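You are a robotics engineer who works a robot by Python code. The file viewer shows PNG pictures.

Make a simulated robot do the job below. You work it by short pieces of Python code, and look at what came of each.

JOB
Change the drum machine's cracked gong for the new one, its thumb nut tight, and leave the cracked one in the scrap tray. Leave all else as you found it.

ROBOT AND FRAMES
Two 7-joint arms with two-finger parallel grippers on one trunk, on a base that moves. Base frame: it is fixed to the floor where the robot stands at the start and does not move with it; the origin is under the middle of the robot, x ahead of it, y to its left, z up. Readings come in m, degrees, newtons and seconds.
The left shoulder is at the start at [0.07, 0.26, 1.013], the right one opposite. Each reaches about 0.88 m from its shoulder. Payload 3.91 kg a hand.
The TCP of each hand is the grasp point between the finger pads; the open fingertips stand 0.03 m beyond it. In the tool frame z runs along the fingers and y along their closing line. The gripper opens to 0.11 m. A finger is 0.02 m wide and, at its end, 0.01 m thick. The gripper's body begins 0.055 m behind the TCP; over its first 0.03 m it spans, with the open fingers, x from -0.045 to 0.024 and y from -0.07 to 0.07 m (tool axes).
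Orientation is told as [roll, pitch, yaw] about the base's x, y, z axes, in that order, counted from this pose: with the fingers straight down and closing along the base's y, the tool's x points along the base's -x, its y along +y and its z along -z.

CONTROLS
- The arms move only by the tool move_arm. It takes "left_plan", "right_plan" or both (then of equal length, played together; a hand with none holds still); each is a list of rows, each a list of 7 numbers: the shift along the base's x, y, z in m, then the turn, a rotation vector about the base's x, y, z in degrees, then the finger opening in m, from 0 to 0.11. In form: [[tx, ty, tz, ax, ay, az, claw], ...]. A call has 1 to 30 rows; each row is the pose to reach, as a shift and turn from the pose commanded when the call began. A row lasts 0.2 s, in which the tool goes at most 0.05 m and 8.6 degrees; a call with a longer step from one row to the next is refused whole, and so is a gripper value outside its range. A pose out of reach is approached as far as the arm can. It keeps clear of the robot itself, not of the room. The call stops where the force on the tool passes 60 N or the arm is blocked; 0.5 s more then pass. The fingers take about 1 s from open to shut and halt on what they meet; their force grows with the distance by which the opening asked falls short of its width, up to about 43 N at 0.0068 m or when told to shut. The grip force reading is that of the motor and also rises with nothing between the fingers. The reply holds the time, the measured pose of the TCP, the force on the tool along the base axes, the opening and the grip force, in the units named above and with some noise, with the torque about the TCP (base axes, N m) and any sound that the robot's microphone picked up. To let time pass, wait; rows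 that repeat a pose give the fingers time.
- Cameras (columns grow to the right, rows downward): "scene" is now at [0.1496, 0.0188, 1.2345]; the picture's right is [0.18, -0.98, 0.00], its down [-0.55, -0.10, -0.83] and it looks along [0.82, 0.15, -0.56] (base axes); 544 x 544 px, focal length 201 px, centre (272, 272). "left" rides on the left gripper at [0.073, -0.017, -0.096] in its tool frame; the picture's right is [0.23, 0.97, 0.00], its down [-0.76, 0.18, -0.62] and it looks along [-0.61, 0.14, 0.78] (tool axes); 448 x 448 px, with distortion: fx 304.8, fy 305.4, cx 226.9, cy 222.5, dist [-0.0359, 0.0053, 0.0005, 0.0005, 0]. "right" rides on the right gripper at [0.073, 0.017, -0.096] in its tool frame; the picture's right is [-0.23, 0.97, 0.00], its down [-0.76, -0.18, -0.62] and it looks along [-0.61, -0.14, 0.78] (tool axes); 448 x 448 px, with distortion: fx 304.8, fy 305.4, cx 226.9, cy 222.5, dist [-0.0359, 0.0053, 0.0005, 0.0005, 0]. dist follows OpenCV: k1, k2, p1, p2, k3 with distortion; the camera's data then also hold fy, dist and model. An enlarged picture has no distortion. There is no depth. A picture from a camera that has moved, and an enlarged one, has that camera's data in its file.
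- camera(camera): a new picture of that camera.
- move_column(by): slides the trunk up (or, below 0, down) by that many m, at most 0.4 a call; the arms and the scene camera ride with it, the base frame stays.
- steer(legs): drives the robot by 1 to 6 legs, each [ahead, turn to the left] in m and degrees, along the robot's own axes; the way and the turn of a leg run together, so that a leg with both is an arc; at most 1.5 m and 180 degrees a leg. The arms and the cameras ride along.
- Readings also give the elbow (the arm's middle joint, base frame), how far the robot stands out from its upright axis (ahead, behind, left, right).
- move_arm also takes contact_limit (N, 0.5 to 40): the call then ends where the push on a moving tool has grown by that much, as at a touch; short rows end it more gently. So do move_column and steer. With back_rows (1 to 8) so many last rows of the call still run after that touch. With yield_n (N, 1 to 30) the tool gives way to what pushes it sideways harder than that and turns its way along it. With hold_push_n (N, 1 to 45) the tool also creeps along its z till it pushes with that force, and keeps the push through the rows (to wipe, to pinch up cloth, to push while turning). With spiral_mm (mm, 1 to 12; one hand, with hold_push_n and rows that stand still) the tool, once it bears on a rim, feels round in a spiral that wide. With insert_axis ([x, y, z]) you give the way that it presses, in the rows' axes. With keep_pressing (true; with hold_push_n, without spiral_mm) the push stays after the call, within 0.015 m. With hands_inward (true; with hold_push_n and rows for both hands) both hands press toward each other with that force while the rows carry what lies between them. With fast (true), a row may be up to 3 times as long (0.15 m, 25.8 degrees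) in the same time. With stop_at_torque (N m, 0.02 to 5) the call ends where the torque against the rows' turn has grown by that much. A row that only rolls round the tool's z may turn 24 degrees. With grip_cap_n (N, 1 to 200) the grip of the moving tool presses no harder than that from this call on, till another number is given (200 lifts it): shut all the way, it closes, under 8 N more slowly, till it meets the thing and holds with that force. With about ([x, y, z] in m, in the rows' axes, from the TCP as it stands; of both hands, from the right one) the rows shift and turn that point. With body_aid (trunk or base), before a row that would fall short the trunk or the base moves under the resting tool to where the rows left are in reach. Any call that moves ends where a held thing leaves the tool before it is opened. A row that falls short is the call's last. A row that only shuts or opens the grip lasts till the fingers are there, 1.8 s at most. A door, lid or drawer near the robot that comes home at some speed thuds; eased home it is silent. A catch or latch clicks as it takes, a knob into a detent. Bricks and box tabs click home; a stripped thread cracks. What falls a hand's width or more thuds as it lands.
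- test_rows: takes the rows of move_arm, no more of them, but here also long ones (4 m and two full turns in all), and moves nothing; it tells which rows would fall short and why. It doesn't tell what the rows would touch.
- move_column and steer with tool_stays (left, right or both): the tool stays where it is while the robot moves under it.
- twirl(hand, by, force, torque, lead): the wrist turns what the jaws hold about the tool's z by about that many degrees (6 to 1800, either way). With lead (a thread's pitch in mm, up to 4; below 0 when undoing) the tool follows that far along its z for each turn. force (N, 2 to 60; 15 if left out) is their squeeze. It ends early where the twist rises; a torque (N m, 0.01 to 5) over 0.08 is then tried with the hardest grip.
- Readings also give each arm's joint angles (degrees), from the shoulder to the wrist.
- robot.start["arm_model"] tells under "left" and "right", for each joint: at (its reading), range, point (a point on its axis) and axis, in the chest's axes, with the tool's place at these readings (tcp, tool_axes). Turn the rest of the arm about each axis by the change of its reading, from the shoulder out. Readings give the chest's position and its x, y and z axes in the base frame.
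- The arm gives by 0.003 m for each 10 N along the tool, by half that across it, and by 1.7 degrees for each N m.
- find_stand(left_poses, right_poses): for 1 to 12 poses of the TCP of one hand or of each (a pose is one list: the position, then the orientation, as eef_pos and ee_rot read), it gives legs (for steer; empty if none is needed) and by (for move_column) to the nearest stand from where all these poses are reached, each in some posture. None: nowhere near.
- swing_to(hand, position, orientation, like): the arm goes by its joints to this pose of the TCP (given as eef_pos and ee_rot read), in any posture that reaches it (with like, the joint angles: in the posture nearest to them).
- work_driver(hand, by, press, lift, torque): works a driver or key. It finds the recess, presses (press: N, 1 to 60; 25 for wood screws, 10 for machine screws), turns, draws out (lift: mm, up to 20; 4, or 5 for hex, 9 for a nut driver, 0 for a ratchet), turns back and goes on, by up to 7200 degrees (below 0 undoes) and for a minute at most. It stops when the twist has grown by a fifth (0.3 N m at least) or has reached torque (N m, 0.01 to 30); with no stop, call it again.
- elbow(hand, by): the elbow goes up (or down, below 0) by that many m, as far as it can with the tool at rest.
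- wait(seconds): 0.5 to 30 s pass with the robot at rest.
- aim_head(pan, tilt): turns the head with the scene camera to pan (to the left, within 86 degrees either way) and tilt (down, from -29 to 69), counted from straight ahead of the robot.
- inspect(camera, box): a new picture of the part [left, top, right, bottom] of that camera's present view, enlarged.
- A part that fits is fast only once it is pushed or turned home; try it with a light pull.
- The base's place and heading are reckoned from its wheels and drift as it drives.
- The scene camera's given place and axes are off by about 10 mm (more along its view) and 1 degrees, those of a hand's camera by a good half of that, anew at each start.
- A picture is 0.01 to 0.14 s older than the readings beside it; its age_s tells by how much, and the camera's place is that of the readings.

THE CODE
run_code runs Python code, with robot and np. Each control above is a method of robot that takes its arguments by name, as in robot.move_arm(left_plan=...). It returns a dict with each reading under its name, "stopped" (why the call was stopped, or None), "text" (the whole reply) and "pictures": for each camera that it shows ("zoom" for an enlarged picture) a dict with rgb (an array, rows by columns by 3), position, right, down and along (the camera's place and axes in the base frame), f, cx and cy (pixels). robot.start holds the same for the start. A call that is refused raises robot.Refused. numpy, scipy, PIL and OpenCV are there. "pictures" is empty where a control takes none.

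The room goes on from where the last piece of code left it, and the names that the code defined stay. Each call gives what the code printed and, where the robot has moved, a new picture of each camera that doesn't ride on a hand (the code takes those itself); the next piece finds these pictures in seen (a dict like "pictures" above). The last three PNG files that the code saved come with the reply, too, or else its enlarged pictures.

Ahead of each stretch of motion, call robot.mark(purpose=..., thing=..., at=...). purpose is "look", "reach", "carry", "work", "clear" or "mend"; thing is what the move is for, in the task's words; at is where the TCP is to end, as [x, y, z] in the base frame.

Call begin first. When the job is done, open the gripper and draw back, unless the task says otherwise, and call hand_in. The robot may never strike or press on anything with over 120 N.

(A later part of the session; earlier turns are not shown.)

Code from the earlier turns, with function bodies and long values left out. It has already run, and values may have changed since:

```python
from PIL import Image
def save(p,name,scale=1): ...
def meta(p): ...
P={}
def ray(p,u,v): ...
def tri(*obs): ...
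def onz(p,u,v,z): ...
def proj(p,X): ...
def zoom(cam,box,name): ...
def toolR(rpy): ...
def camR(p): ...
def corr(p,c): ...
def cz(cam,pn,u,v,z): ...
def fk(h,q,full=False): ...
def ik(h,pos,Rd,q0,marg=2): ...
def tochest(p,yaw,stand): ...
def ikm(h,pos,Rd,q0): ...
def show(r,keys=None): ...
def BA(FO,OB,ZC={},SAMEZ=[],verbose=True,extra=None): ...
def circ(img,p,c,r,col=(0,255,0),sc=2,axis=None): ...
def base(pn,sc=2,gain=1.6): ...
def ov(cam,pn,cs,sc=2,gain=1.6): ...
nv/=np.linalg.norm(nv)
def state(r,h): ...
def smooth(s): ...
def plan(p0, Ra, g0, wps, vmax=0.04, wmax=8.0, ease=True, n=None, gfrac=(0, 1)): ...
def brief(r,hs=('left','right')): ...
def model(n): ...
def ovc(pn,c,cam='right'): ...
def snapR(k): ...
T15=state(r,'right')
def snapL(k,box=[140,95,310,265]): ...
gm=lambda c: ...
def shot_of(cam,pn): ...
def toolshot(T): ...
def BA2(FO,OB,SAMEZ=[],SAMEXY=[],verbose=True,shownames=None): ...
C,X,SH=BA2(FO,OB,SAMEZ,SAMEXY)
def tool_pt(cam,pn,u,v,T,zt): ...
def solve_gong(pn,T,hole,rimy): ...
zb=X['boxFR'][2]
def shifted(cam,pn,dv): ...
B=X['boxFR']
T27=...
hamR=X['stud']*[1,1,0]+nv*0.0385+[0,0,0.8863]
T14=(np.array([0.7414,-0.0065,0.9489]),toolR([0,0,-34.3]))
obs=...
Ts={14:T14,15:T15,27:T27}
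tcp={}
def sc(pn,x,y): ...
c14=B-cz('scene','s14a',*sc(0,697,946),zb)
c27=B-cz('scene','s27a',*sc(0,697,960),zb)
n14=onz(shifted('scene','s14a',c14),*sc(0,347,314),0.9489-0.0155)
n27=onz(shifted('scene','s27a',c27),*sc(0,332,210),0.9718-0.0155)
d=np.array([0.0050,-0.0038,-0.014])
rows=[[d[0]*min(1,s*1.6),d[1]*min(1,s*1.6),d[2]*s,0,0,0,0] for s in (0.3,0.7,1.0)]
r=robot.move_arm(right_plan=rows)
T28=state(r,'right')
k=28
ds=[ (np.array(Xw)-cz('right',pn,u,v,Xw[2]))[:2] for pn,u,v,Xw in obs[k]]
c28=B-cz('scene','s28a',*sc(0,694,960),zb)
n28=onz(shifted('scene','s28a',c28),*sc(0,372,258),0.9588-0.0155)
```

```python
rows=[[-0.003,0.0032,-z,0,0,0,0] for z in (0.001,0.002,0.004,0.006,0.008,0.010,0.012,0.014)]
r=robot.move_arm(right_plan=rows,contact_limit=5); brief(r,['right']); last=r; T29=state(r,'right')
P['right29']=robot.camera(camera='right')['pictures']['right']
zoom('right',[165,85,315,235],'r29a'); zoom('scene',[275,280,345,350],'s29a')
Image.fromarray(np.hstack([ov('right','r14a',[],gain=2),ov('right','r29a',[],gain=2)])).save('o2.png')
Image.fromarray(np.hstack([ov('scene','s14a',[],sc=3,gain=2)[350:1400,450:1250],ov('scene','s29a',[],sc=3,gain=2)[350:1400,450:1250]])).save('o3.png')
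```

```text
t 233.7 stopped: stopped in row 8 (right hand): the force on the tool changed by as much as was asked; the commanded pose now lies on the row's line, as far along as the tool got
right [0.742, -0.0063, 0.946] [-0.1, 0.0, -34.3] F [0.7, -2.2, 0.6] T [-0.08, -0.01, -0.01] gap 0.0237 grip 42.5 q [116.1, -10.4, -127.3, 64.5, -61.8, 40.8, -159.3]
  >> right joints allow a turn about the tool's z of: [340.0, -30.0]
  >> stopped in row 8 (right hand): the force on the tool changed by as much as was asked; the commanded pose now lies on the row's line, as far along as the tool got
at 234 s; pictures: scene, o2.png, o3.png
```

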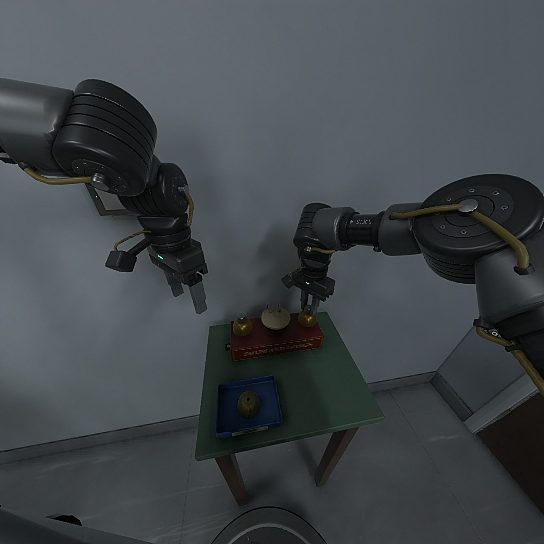

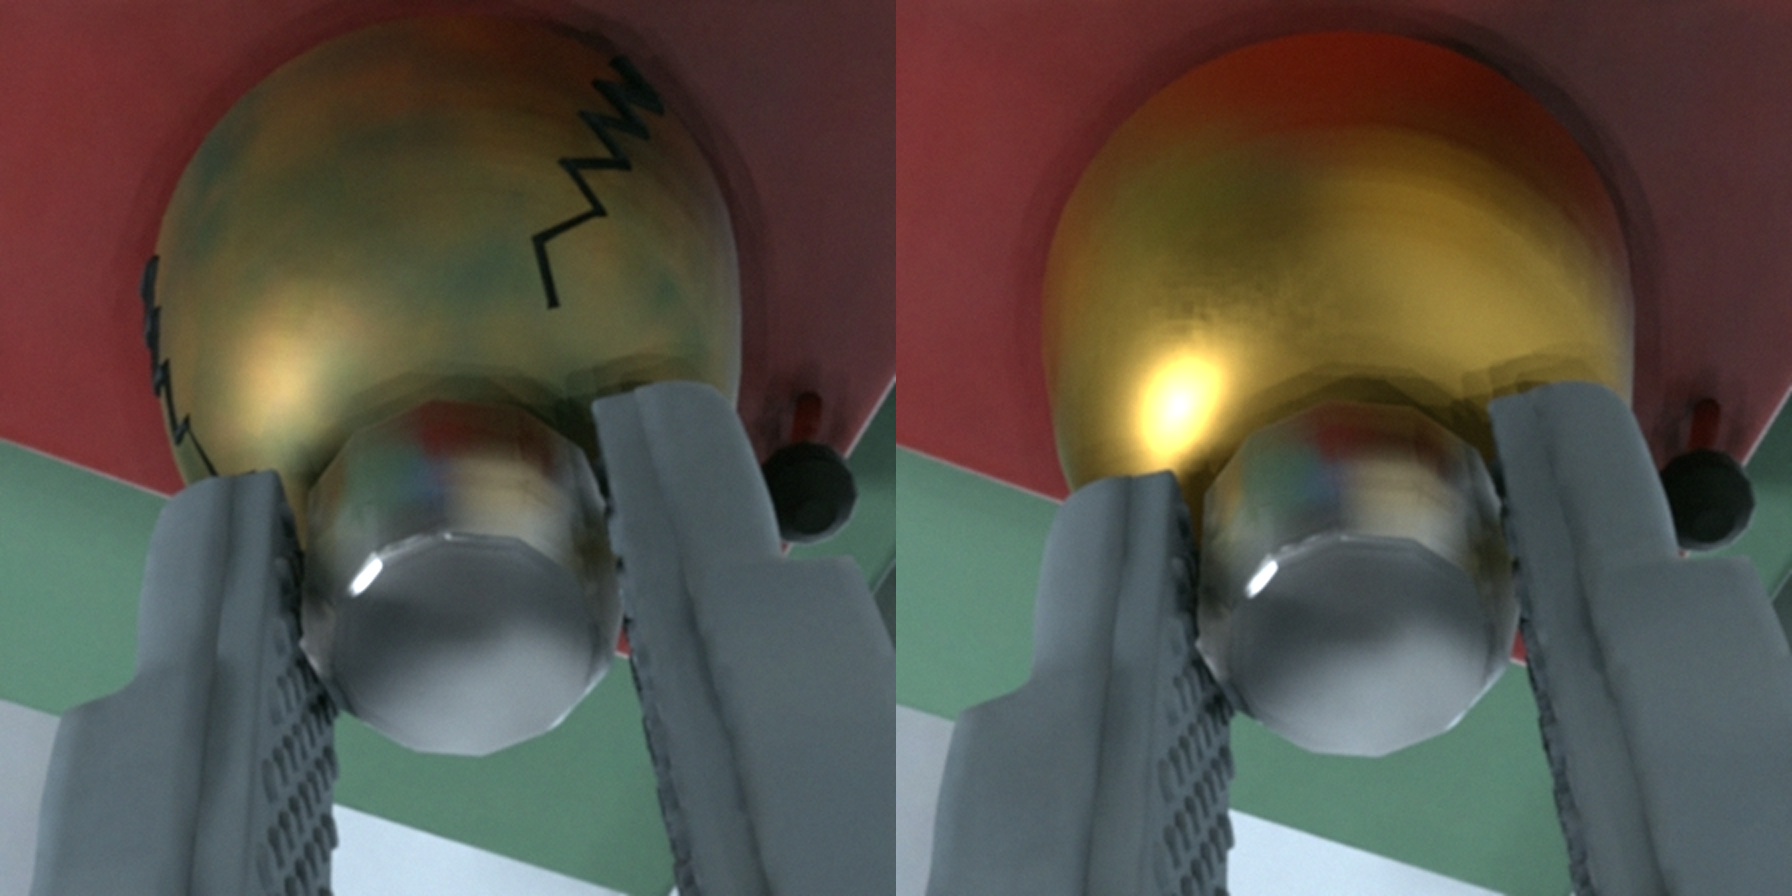

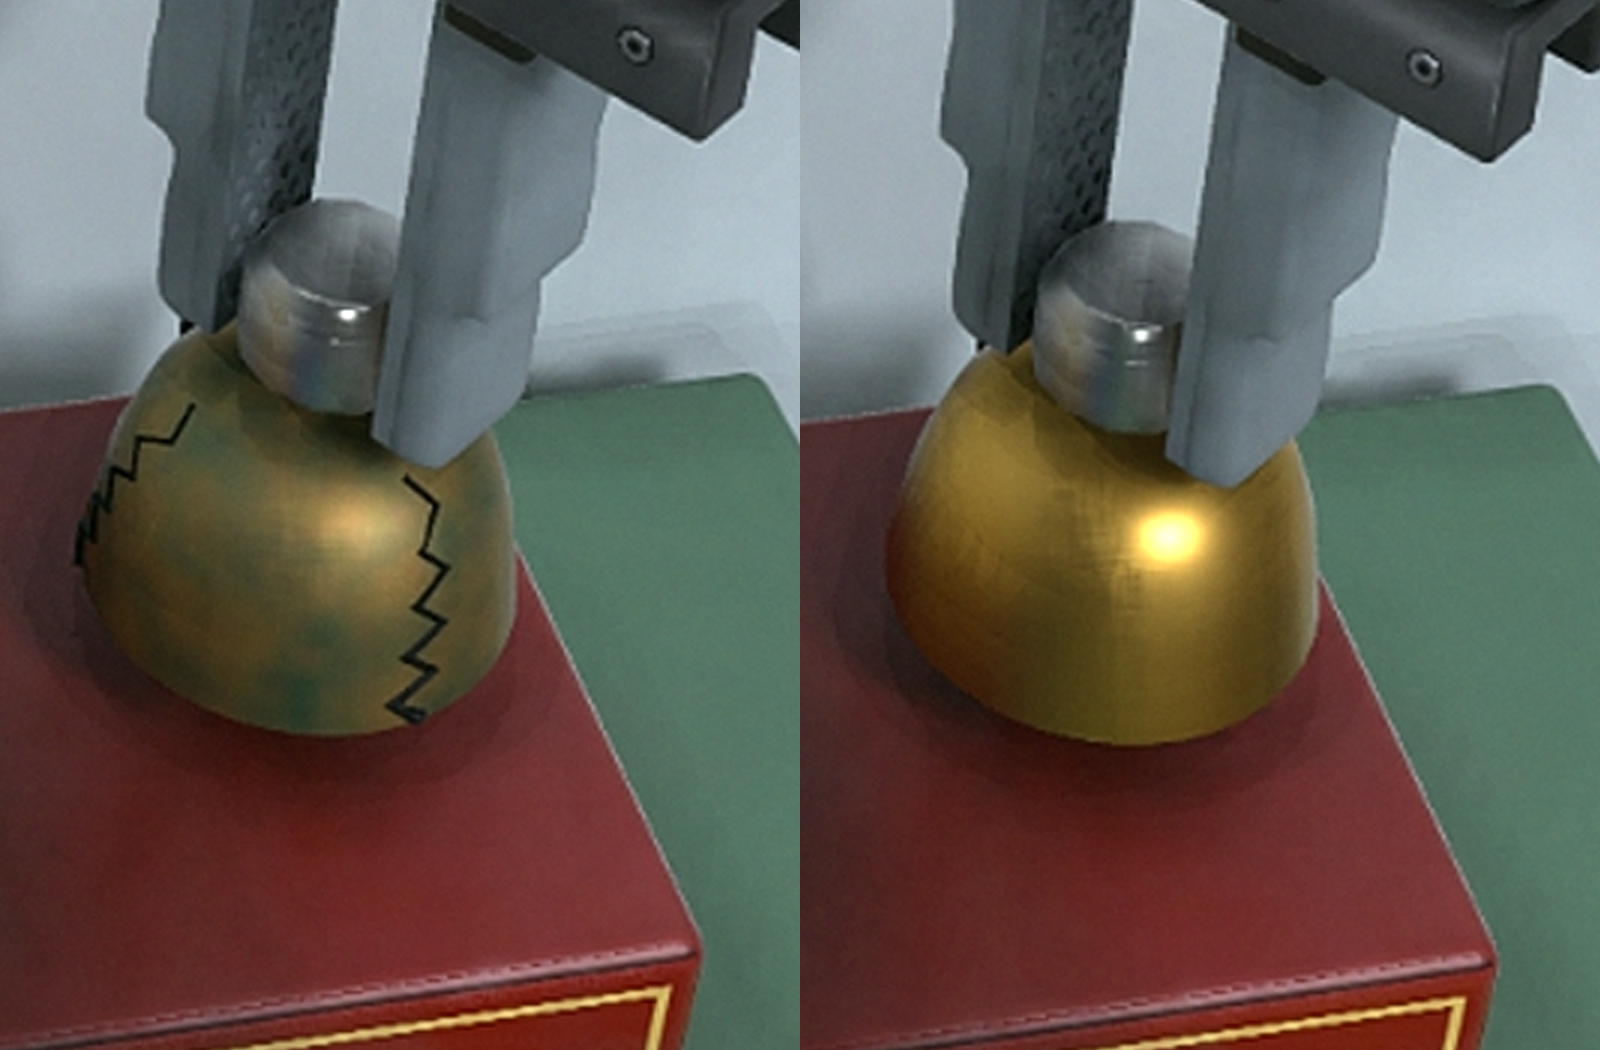

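```python
robot.mark(purpose="work",thing="thumb nut",at=[0.7418,-0.0063,0.944])
angs=[8,22,40,60,80,100,120,140,160,180,200,220,236,246,250]
rows=[[0.0001,-0.0003,-0.001*min(1,a/40)-0.001*a/360,0,0,-a,0] for a in angs]
tr=robot.test_rows(right_plan=rows)['text']; print(tr)
if tr.startswith('every'):
    r=robot.move_arm(right_plan=rows,stop_at_torque=0.15); brief(r,['right']); last=r
    P['right30']=robot.camera(camera='right')['pictures']['right']
    zoom('right',[165,85,315,235],'r30a'); zoom('scene',[275,280,345,350],'s30a')
    Image.fromarray(np.hstack([ov('right','r29a',[],gain=2),ov('right','r30a',[],gain=2)])).save('o2.png')
    Image.fromarray(np.hstack([ov('scene','s29a',[],sc=3,gain=2)[350:1400,450:1250],ov('scene','s30a',[],sc=3,gain=2)[350:1400,450:1250]])).save('o3.png')
```

```text
every row is in reach
t 237.0 stopped: None
right [0.7414, -0.0049, 0.9463] [-0.3, -0.1, 75.9] F [0.5, -1.4, 1.7] T [0.0, 0.06, 0.03] gap 0.0237 grip 42.7 q [112.0, -9.1, -117.8, 60.9, -72.7, 33.8, 83.7]
  >> right joints allow a turn about the tool's z of: [90.0, -280.0]
at 237 s; pictures: scene, o2.png, o3.png
```

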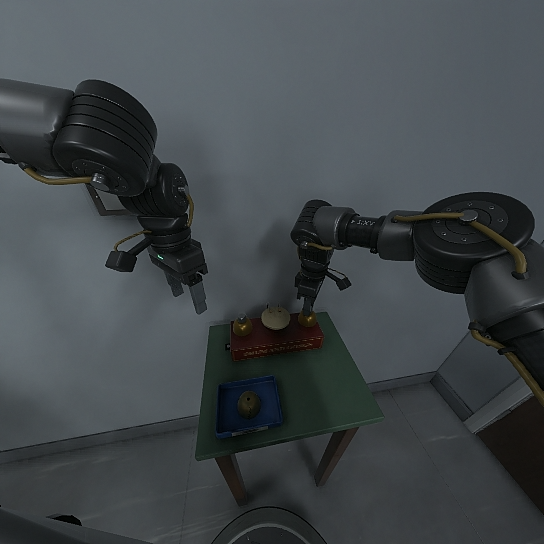

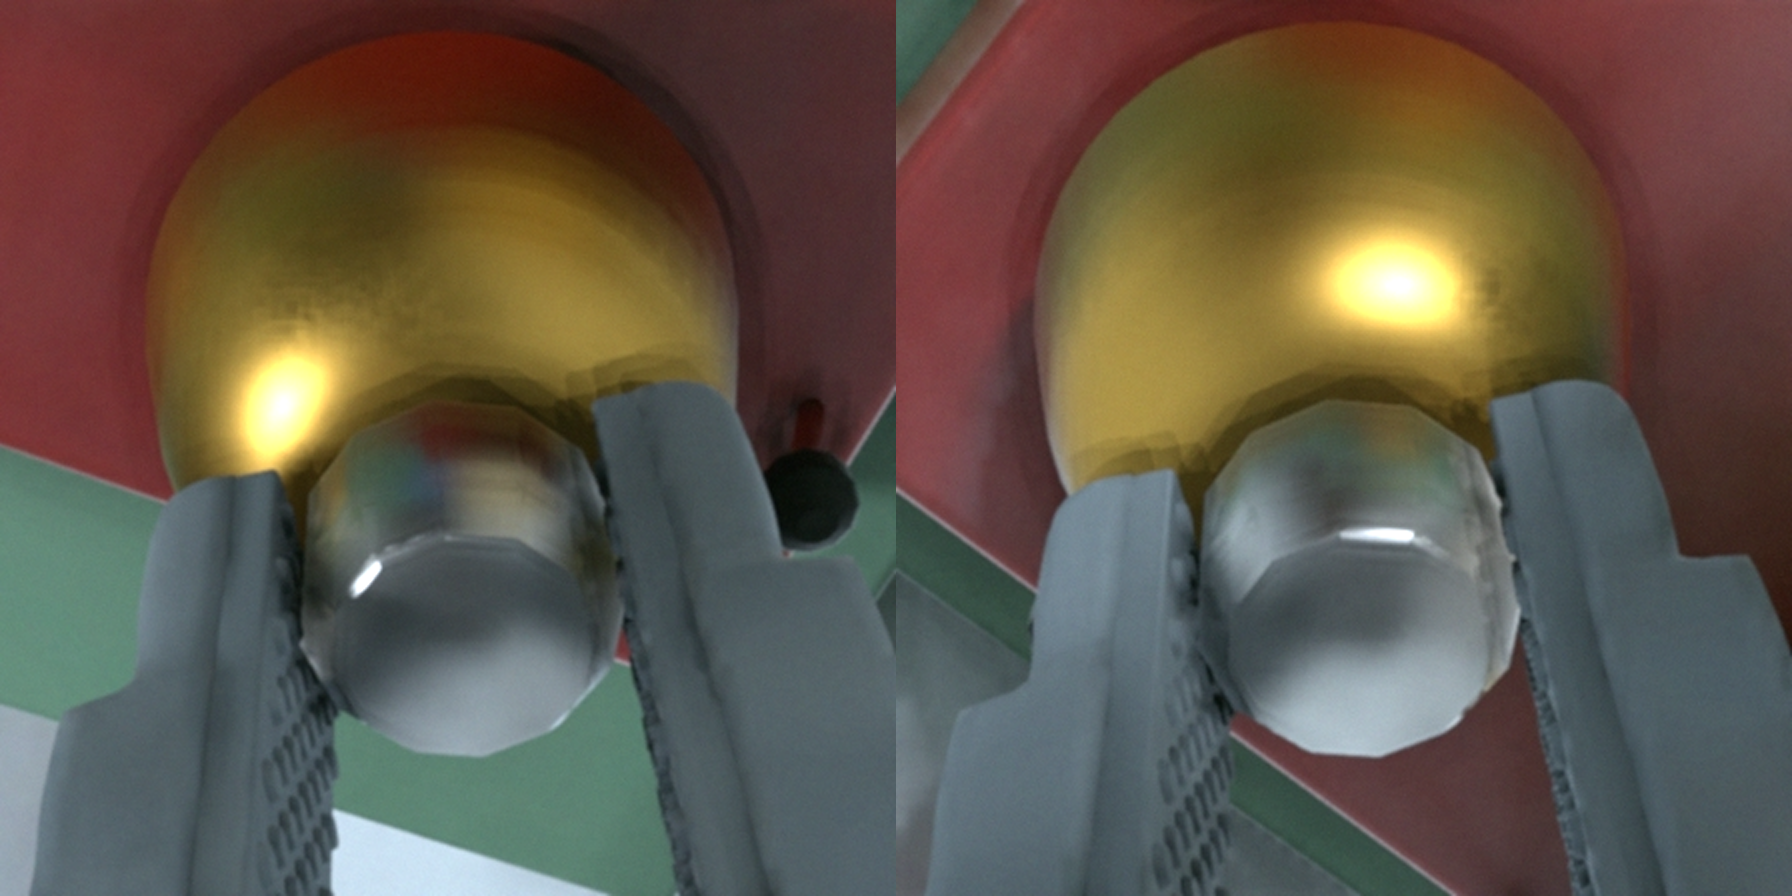

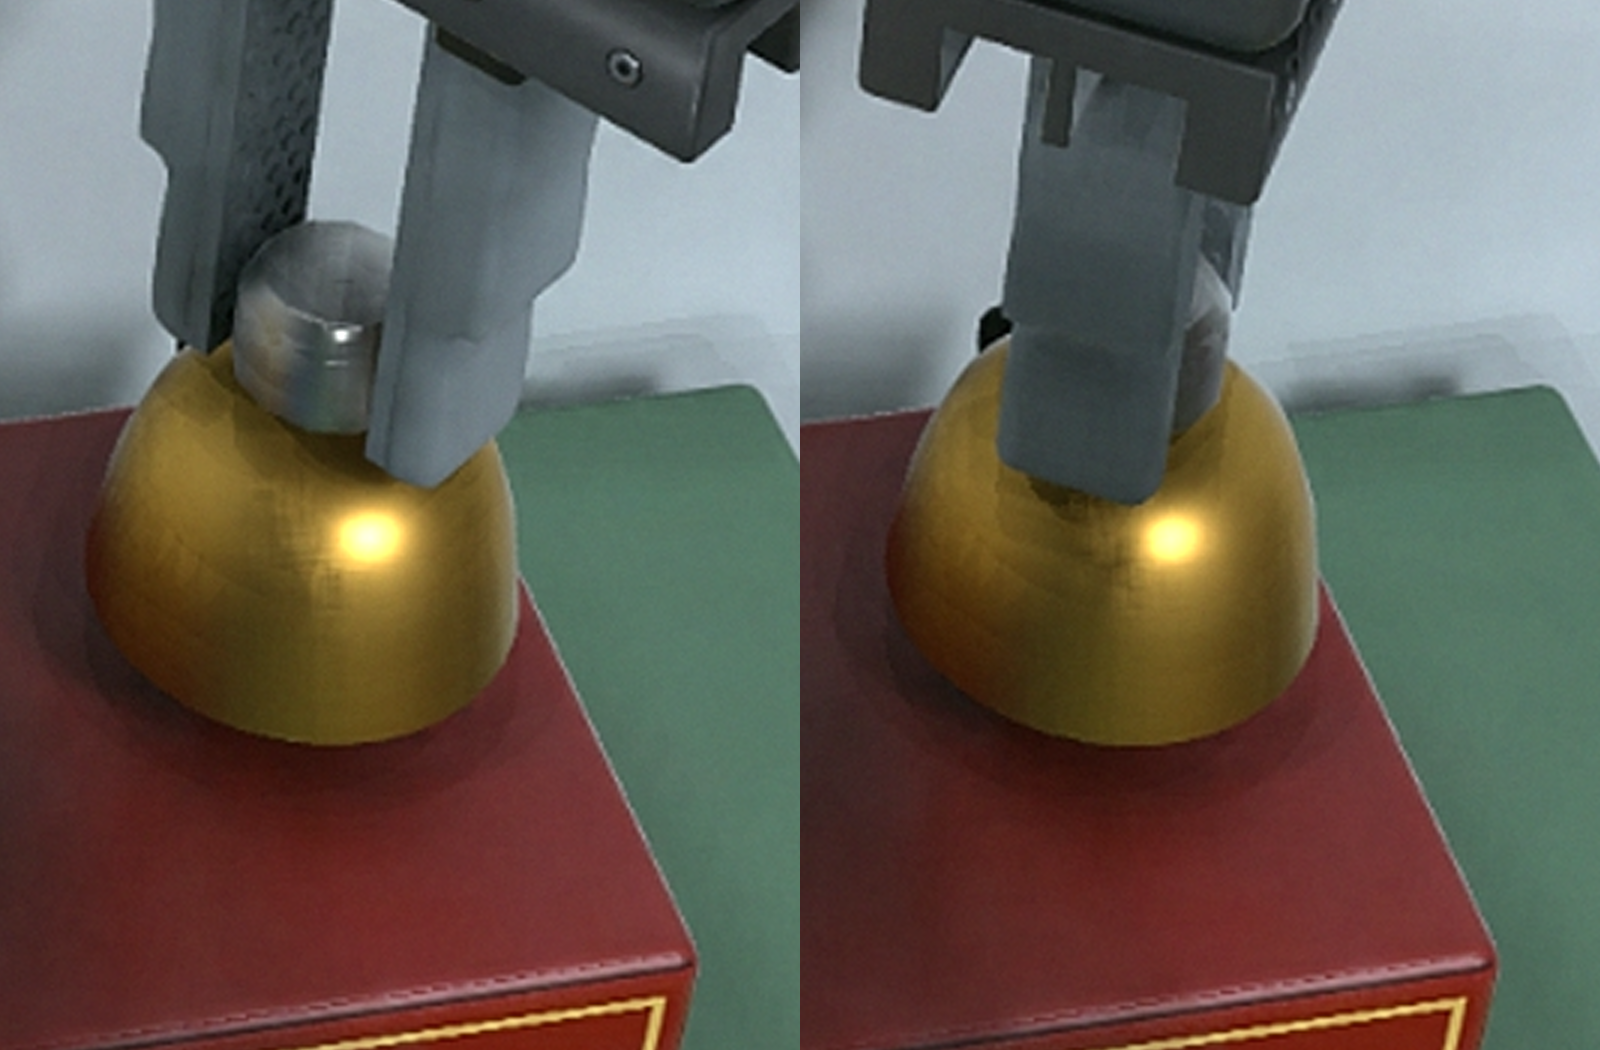

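```python
def regrip(back,dz=0.0,dxy=(0,0)):
    n=int(np.ceil(back/23.0))
    rows=[[0,0,0,0,0,0,0.034]]
    for i in range(n):
        s=(i+1)/n; rows.append([dxy[0]*s,dxy[1]*s,dz*s,0,0,back*s,0.034])
    rows.append(rows[-1][:6]+[0])
    return robot.move_arm(right_plan=[[float(v) for v in r_] for r_ in rows])
def turn(angs,press=0.0005,tq=0.15):
    rows=[[0,0,-press*min(1,a/40)-0.001*a/360,0,0,-a,0] for a in angs]
    return robot.move_arm(right_plan=[[float(v) for v in r_] for r_ in rows],stop_at_torque=tq)
def crop(pn): return ov('scene',pn,[],sc=3,gain=2)[480:900,560:1000]
r=regrip(250,dz=0.0022); brief(r,['right']); zoom('scene',[275,280,345,350],'s31a'); zoom('right',[165,85,315,235],'r31a')
r=turn(angs); brief(r,['right'])
if r['stopped'] is None:
    r=regrip(250,dz=0.0008); brief(r,['right']); zoom('scene',[275,280,345,350],'s32a'); zoom('right',[165,85,315,235],'r32a')
    last=r
    im=np.hstack([crop('s29a'),crop('s31a'),crop('s32a')]); im[::40,::6]=(0,255,0); Image.fromarray(im).save('o3.png')
    Image.fromarray(np.hstack([ov('right','r31a',[],gain=2),ov('right','r32a',[],gain=2)])).save('o2.png')
```

```text
t 240.7 stopped: None
right [0.7392, -0.0054, 0.9475] [-0.2, 0.0, -34.2] F [-3.5, -3.2, 0.3] T [-0.06, 0.03, 0.02] gap 0.0234 grip 42.6 q [119.5, -11.9, -134.8, 68.2, -50.5, 44.7, -151.7]
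  >> right joints allow a turn about the tool's z of: [340.0, -30.0]
t 244.2 stopped: None
right [0.7408, -0.0069, 0.9464] [-0.3, 0.2, 75.4] F [0.2, -3.8, -0.3] T [0.04, 0.02, 0.01] gap 0.0234 grip 43.2 q [112.8, -9.2, -119.4, 61.7, -71.2, 35.0, 85.3]
  >> right joints allow a turn about the tool's z of: [90.0, -280.0]
t 247.9 stopped: None
right [0.741, -0.0063, 0.9466] [-0.2, -0.1, -34.0] F [-0.8, -1.3, 0.5] T [-0.03, 0.03, 0.01] gap 0.0239 grip 43.1 q [120.2, -12.1, -136.5, 69.1, -47.6, 45.3, -150.1]
  >> right joints allow a turn about the tool's z of: [340.0, -30.0]
at 248 s; pictures: scene, o3.png, o2.png
```

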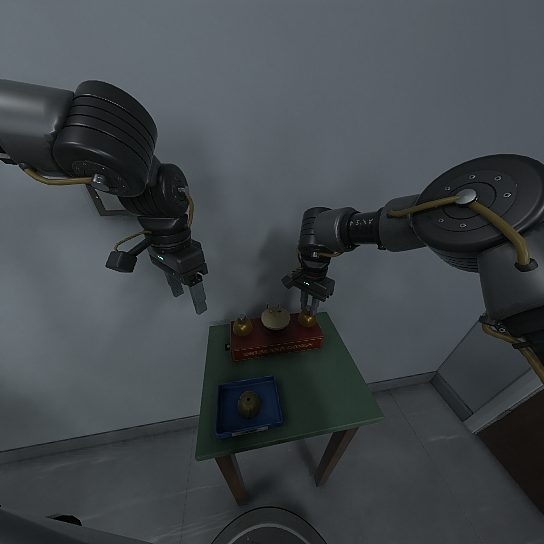

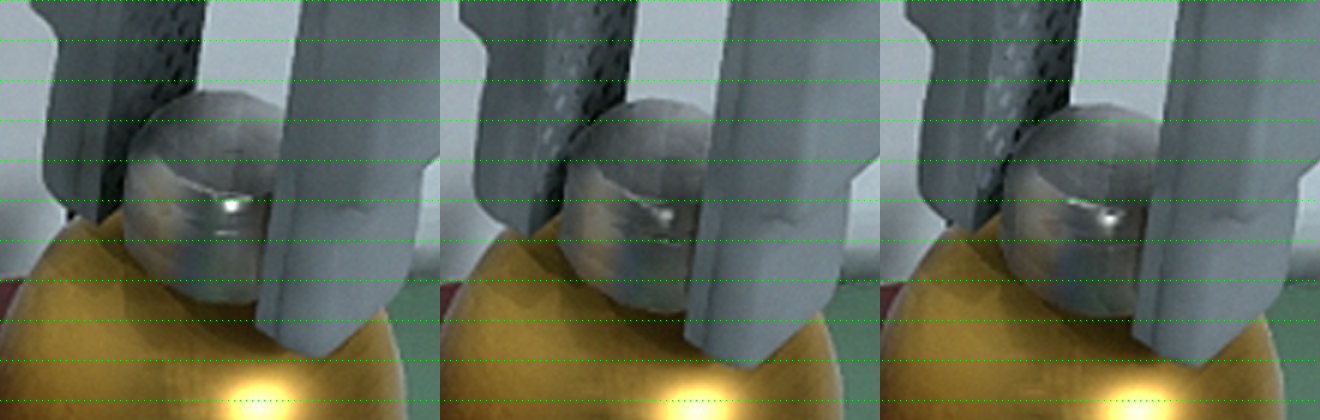

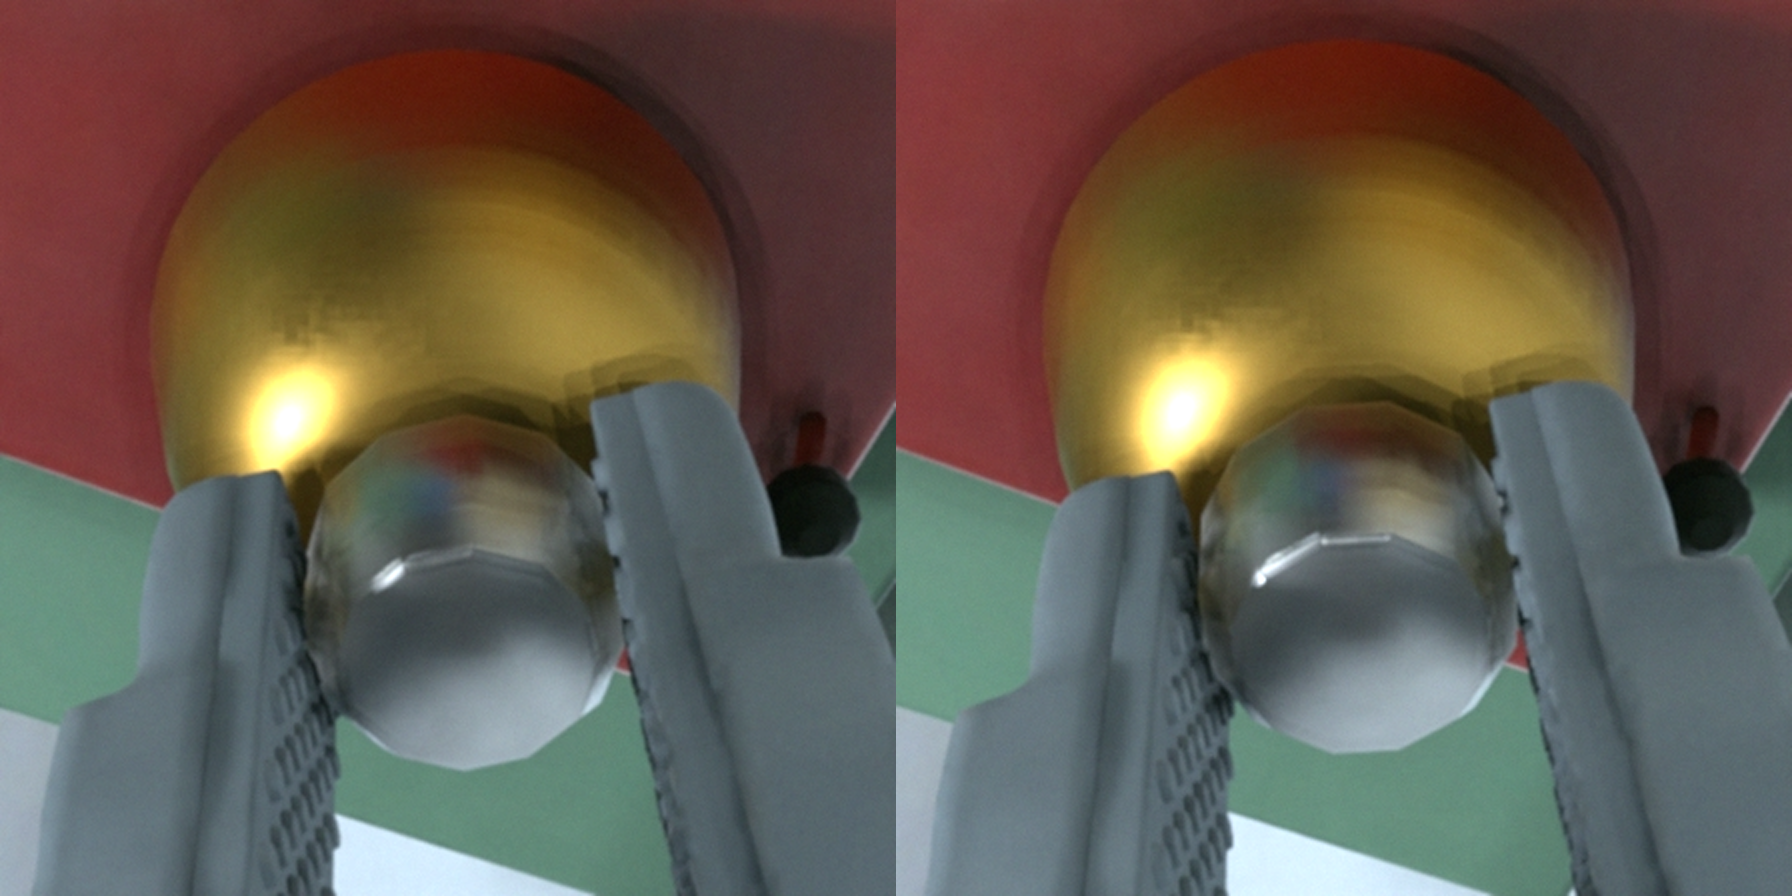

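```python
total=500
for i in range(5):
    r=turn(angs,press=0.0002); brief(r,['right']); last=r
    if r['stopped'] is not None: break
    total+=250
    r=regrip(250,dz=0.0009,dxy=(0,-0.0003) if i==0 else (0,0)); brief(r,['right']); last=r
    zoom('scene',[275,280,345,350],'s33a')
    if r['stopped'] is not None: break
print(total)
zoom('scene',[275,280,345,350],'s34a'); zoom('right',[165,85,315,235],'r34a')
im=np.hstack([crop('s32a'),crop('s33a'),crop('s34a')]); im[::40,::6]=(0,255,0); Image.fromarray(im).save('o3.png')
Image.fromarray(np.hstack([ov('right','r32a',[],gain=2),ov('right','r34a',[],gain=2)])).save('o2.png')
```

```text
t 251.3 stopped: None
right [0.741, -0.0057, 0.9461] [-0.2, 0.1, 75.4] F [-0.7, -1.7, 2.2] T [0.05, 0.03, -0.01] gap 0.0239 grip 43.1 q [112.8, -9.2, -119.5, 61.5, -71.1, 35.2, 85.1]
  >> right joints allow a turn about the tool's z of: [90.0, -280.0]
t 255.0 stopped: None
right [0.741, -0.0056, 0.9464] [-0.6, 0.1, -34.2] F [-2.4, -2.9, 0.2] T [-0.04, 0.04, 0.01] gap 0.0236 grip 43.1 q [119.9, -12.3, -136.3, 68.3, -48.6, 45.6, -150.7]
  >> right joints allow a turn about the tool's z of: [340.0, -30.0]
t 258.5 stopped: None
right [0.7409, -0.006, 0.9457] [-0.2, 0.1, 75.6] F [0.1, -2.5, 0.5] T [0.02, 0.0, 0.02] gap 0.0236 grip 42.8 q [113.0, -9.3, -120.0, 62.1, -70.3, 35.2, 85.7]
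  >> right joints allow a turn about the tool's z of: [90.0, -280.0]
t 262.0 stopped: None
right [0.7419, -0.0057, 0.945] [-0.2, -0.1, -34.2] F [2.0, -0.9, -0.7] T [-0.04, 0.05, 0.07] gap 0.0241 grip 42.7 q [119.3, -11.4, -133.8, 68.0, -51.8, 44.1, -152.8]
  >> right joints allow a turn about the tool's z of: [340.0, -30.0]
t 265.5 stopped: None
right [0.741, -0.0044, 0.9462] [-0.1, -0.1, 75.6] F [-1.6, 0.7, 0.7] T [0.01, -0.04, -0.04] gap 0.0241 grip 43.3 q [112.6, -9.2, -119.4, 61.4, -71.1, 35.1, 85.0]
  >> right joints allow a turn about the tool's z of: [90.0, -280.0]
t 269.5 stopped: None
right [0.7426, -0.0069, 0.9471] [-0.3, -0.1, -34.2] F [0.6, -3.2, 0.7] T [-0.08, -0.02, 0.05] gap 0.0235 grip 42.6 q [119.7, -11.9, -135.4, 68.2, -49.7, 44.9, -151.3]
  >> right joints allow a turn about the tool's z of: [340.0, -30.0]
t 272.6 stopped: stopped in row 13 (right hand): the torque grew by the amount asked; the commanded pose is now the measured one
right [0.7416, -0.0059, 0.9456] [-0.1, -0.2, 115.9] F [-0.7, -1.0, 0.2] T [0.0, 0.0, -0.17] gap 0.0231 grip 43.1 q [111.7, -8.9, -117.6, 60.8, -72.9, 33.7, 43.4]
  >> right joints allow a turn about the tool's z of: [130.0, -240.0]
  >> stopped in row 13 (right hand): the torque grew by the amount asked; the commanded pose is now the measured one
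1250
at 273 s; pictures: scene, o3.png, o2.png
```

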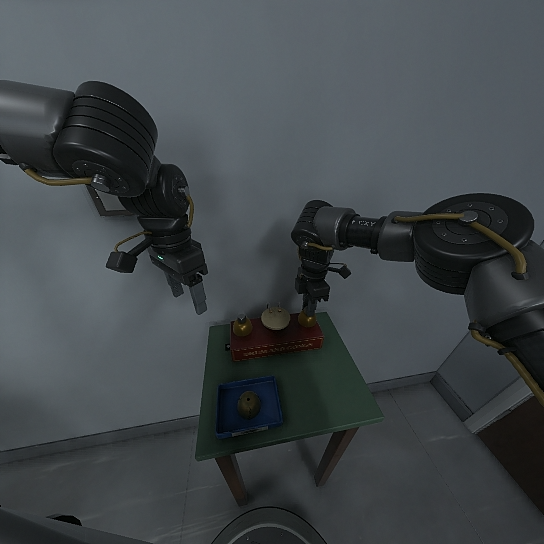

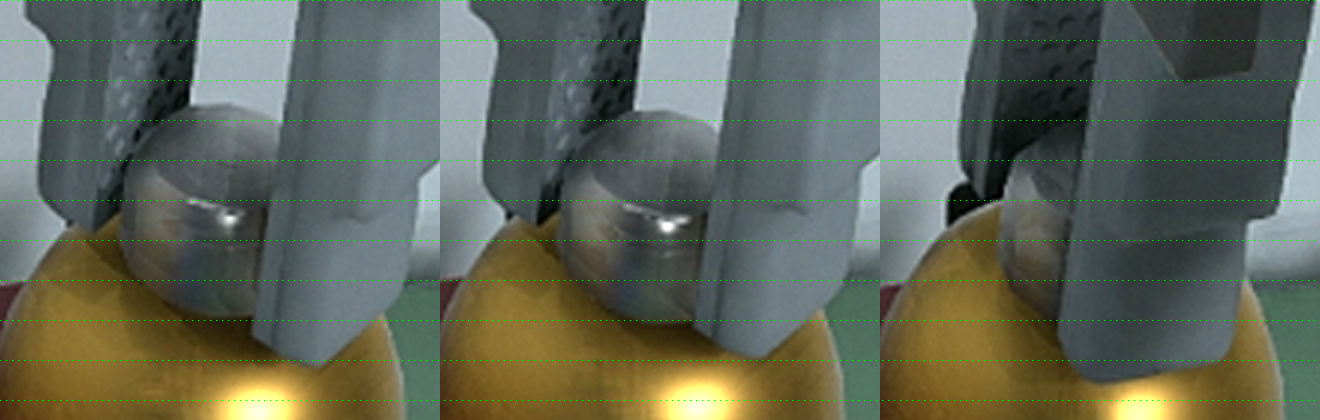

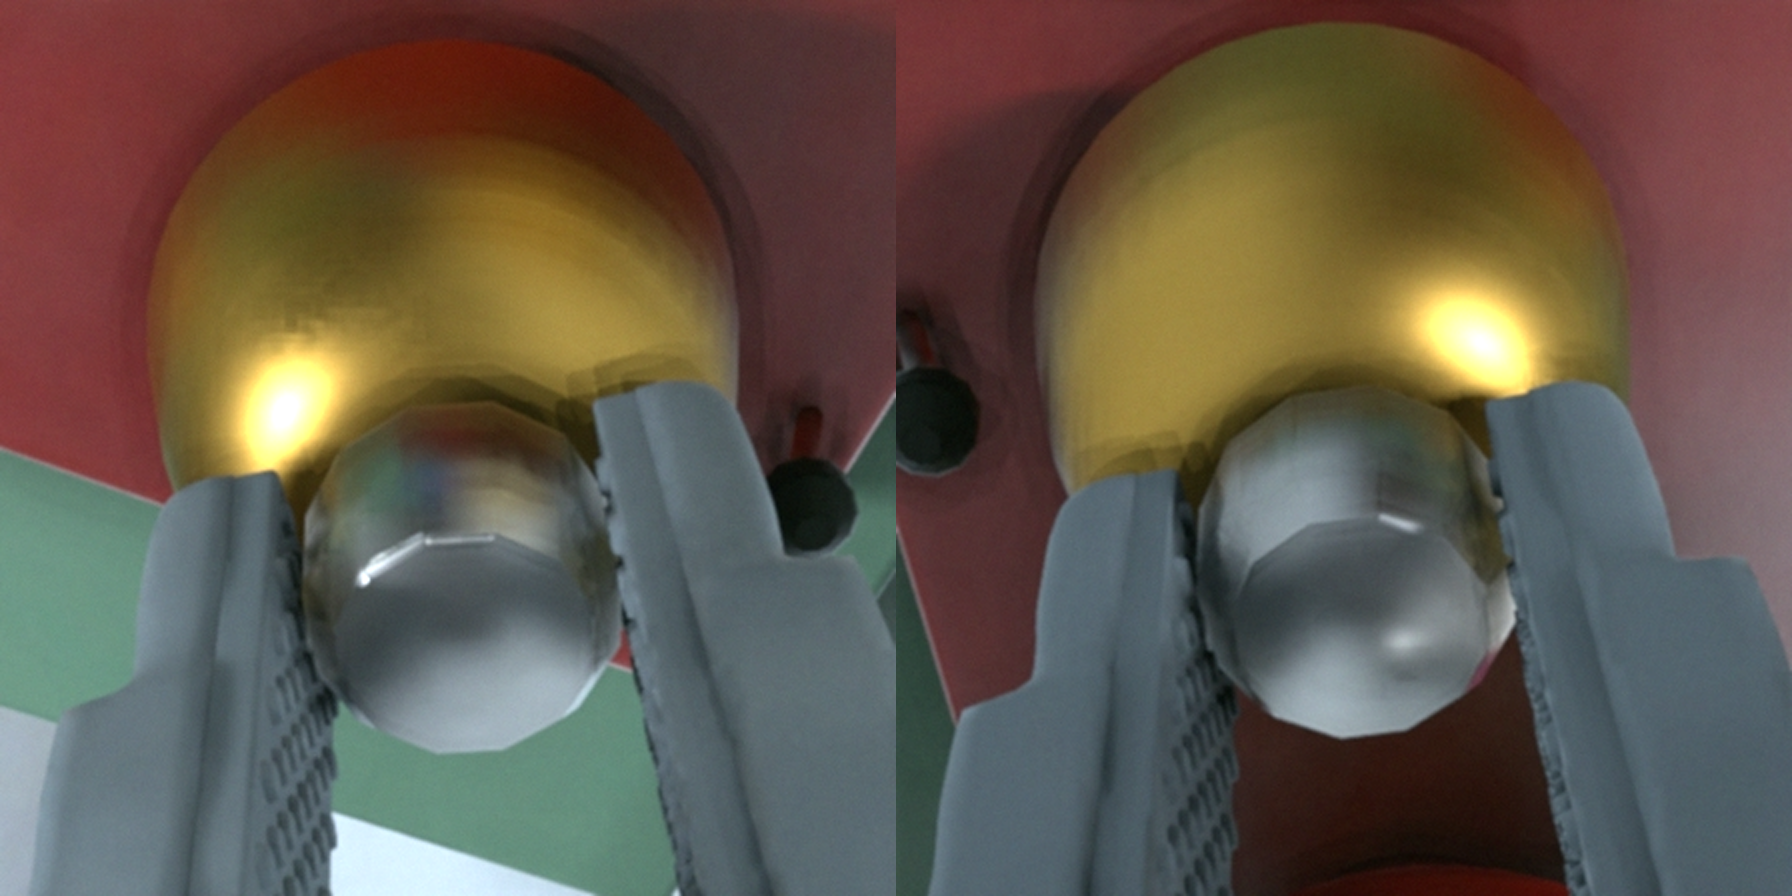

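```python
rows=[[0,0,0,0,0,-a,0] for a in (1,2.5,4,6,8,11,14,17,20,23)]
r=robot.move_arm(right_plan=rows,stop_at_torque=0.52); brief(r,['right']); last=r
zoom('scene',[275,280,345,350],'s35a'); zoom('right',[165,85,315,235],'r35a')
Image.fromarray(np.hstack([ov('right','r34a',[],gain=2),ov('right','r35a',[],gain=2)])).save('o2.png')
```

```text
t 276.8 stopped: None
right [0.7418, -0.0058, 0.9456] [-0.1, -0.3, 94.2] F [2.0, 1.5, 0.6] T [0.02, -0.08, 0.52] gap 0.0233 grip 43.2 q [112.5, -8.9, -118.5, 61.6, -71.8, 34.5, 66.1]
  >> right joints allow a turn about the tool's z of: [110.0, -260.0]
at 277 s; pictures: scene, o2.png
```

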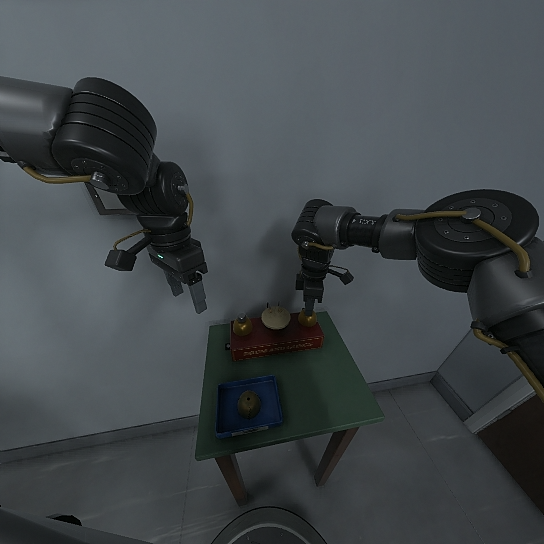

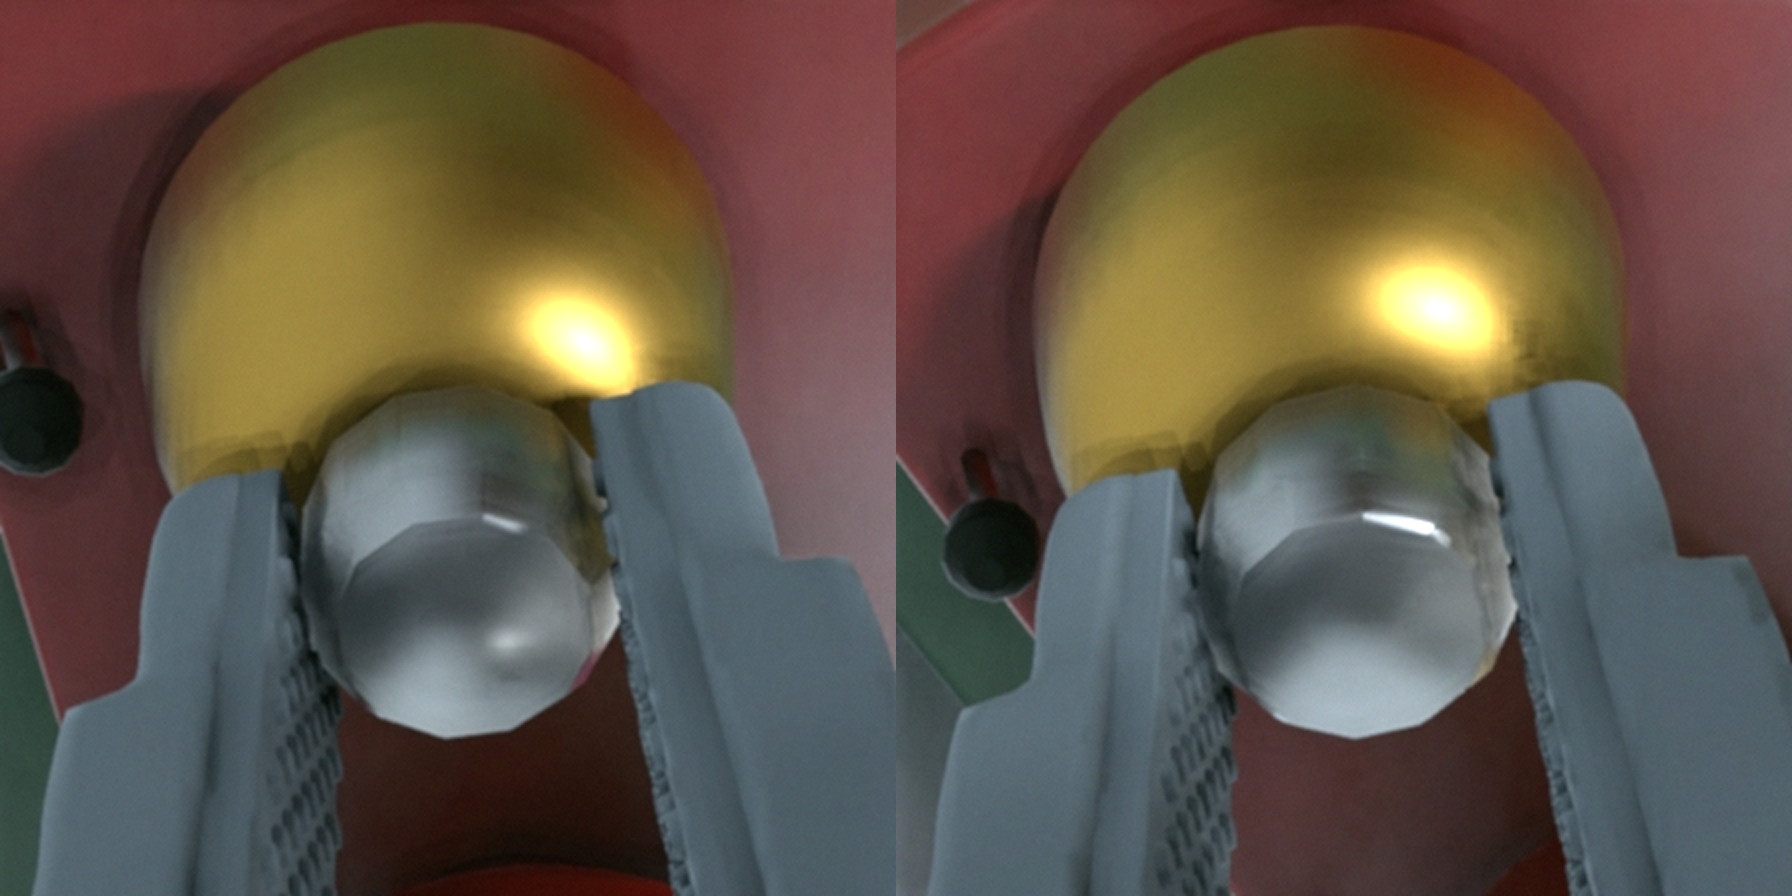

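```python
robot.mark(purpose="clear",thing="thumb nut",at=[0.58,-0.22,1.10])
p0=np.array([0.7416,-0.0059,0.9456]); Ra=toolR([0,0,94])
rows=[[0,0,0,0,0,0,0.045],[0,0,0.012,0,0,0,0.05],[0,0,0.04,0,0,0,0.06]]
p1=p0+[0,0,0.04]
rw=plan(p1,Ra,0.06,[(p1+[0,0,0.08],),([0.58,-0.22,1.10],Ra,0.11)],vmax=0.04,ease=False)
rows+=[[r_[0],r_[1],r_[2]+0.04]+r_[3:] for r_ in rw]
tr=robot.test_rows(right_plan=rows)['text']; print(len(rows),tr)
if tr.startswith('every'):
    r=robot.move_arm(right_plan=rows); brief(r); last=r
    zoom('scene',[195,290,385,480],'s40b'); zoom('scene',[270,290,360,380],'s40a'); zoom('scene',[220,295,350,425],'s40c')
    P['left40']=robot.camera(camera='left')['pictures']['left']
    Image.fromarray(np.hstack([ov('scene','s1b',[],gain=1.8)[:700,100:800],ov('scene','s40a',[],gain=1.8)[:700,100:800]])).save('o1.png')
    Image.fromarray(ov('scene','s40b',[],gain=1.8)).save('o2.png')
    Image.fromarray(ov('left','left40',[],gain=1.8)).save('o3.png')
```

```text
17 every row is in reach
t 281.8 stopped: None
left [0.5604, 0.2445, 1.0996] [0.0, -0.2, -27.1] F [-0.2, 0.0, 0.6] T [0.02, -0.01, -0.02] gap 0.0719 grip 0.1 q [146.1, 34.4, -117.1, 121.6, -72.9, 41.7, 145.6]
right [0.5778, -0.2202, 1.0988] [-0.3, -0.1, 93.1] F [0.6, -0.5, 0.0] T [0.02, 0.0, 0.0] gap 0.11 grip 0.1 q [143.3, 29.8, -116.2, 117.1, -71.5, 41.2, 80.1]
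  >> right joints allow a turn about the tool's z of: [90.0, -250.0]
at 282 s; pictures: scene, o1.png, o2.png, o3.png
```

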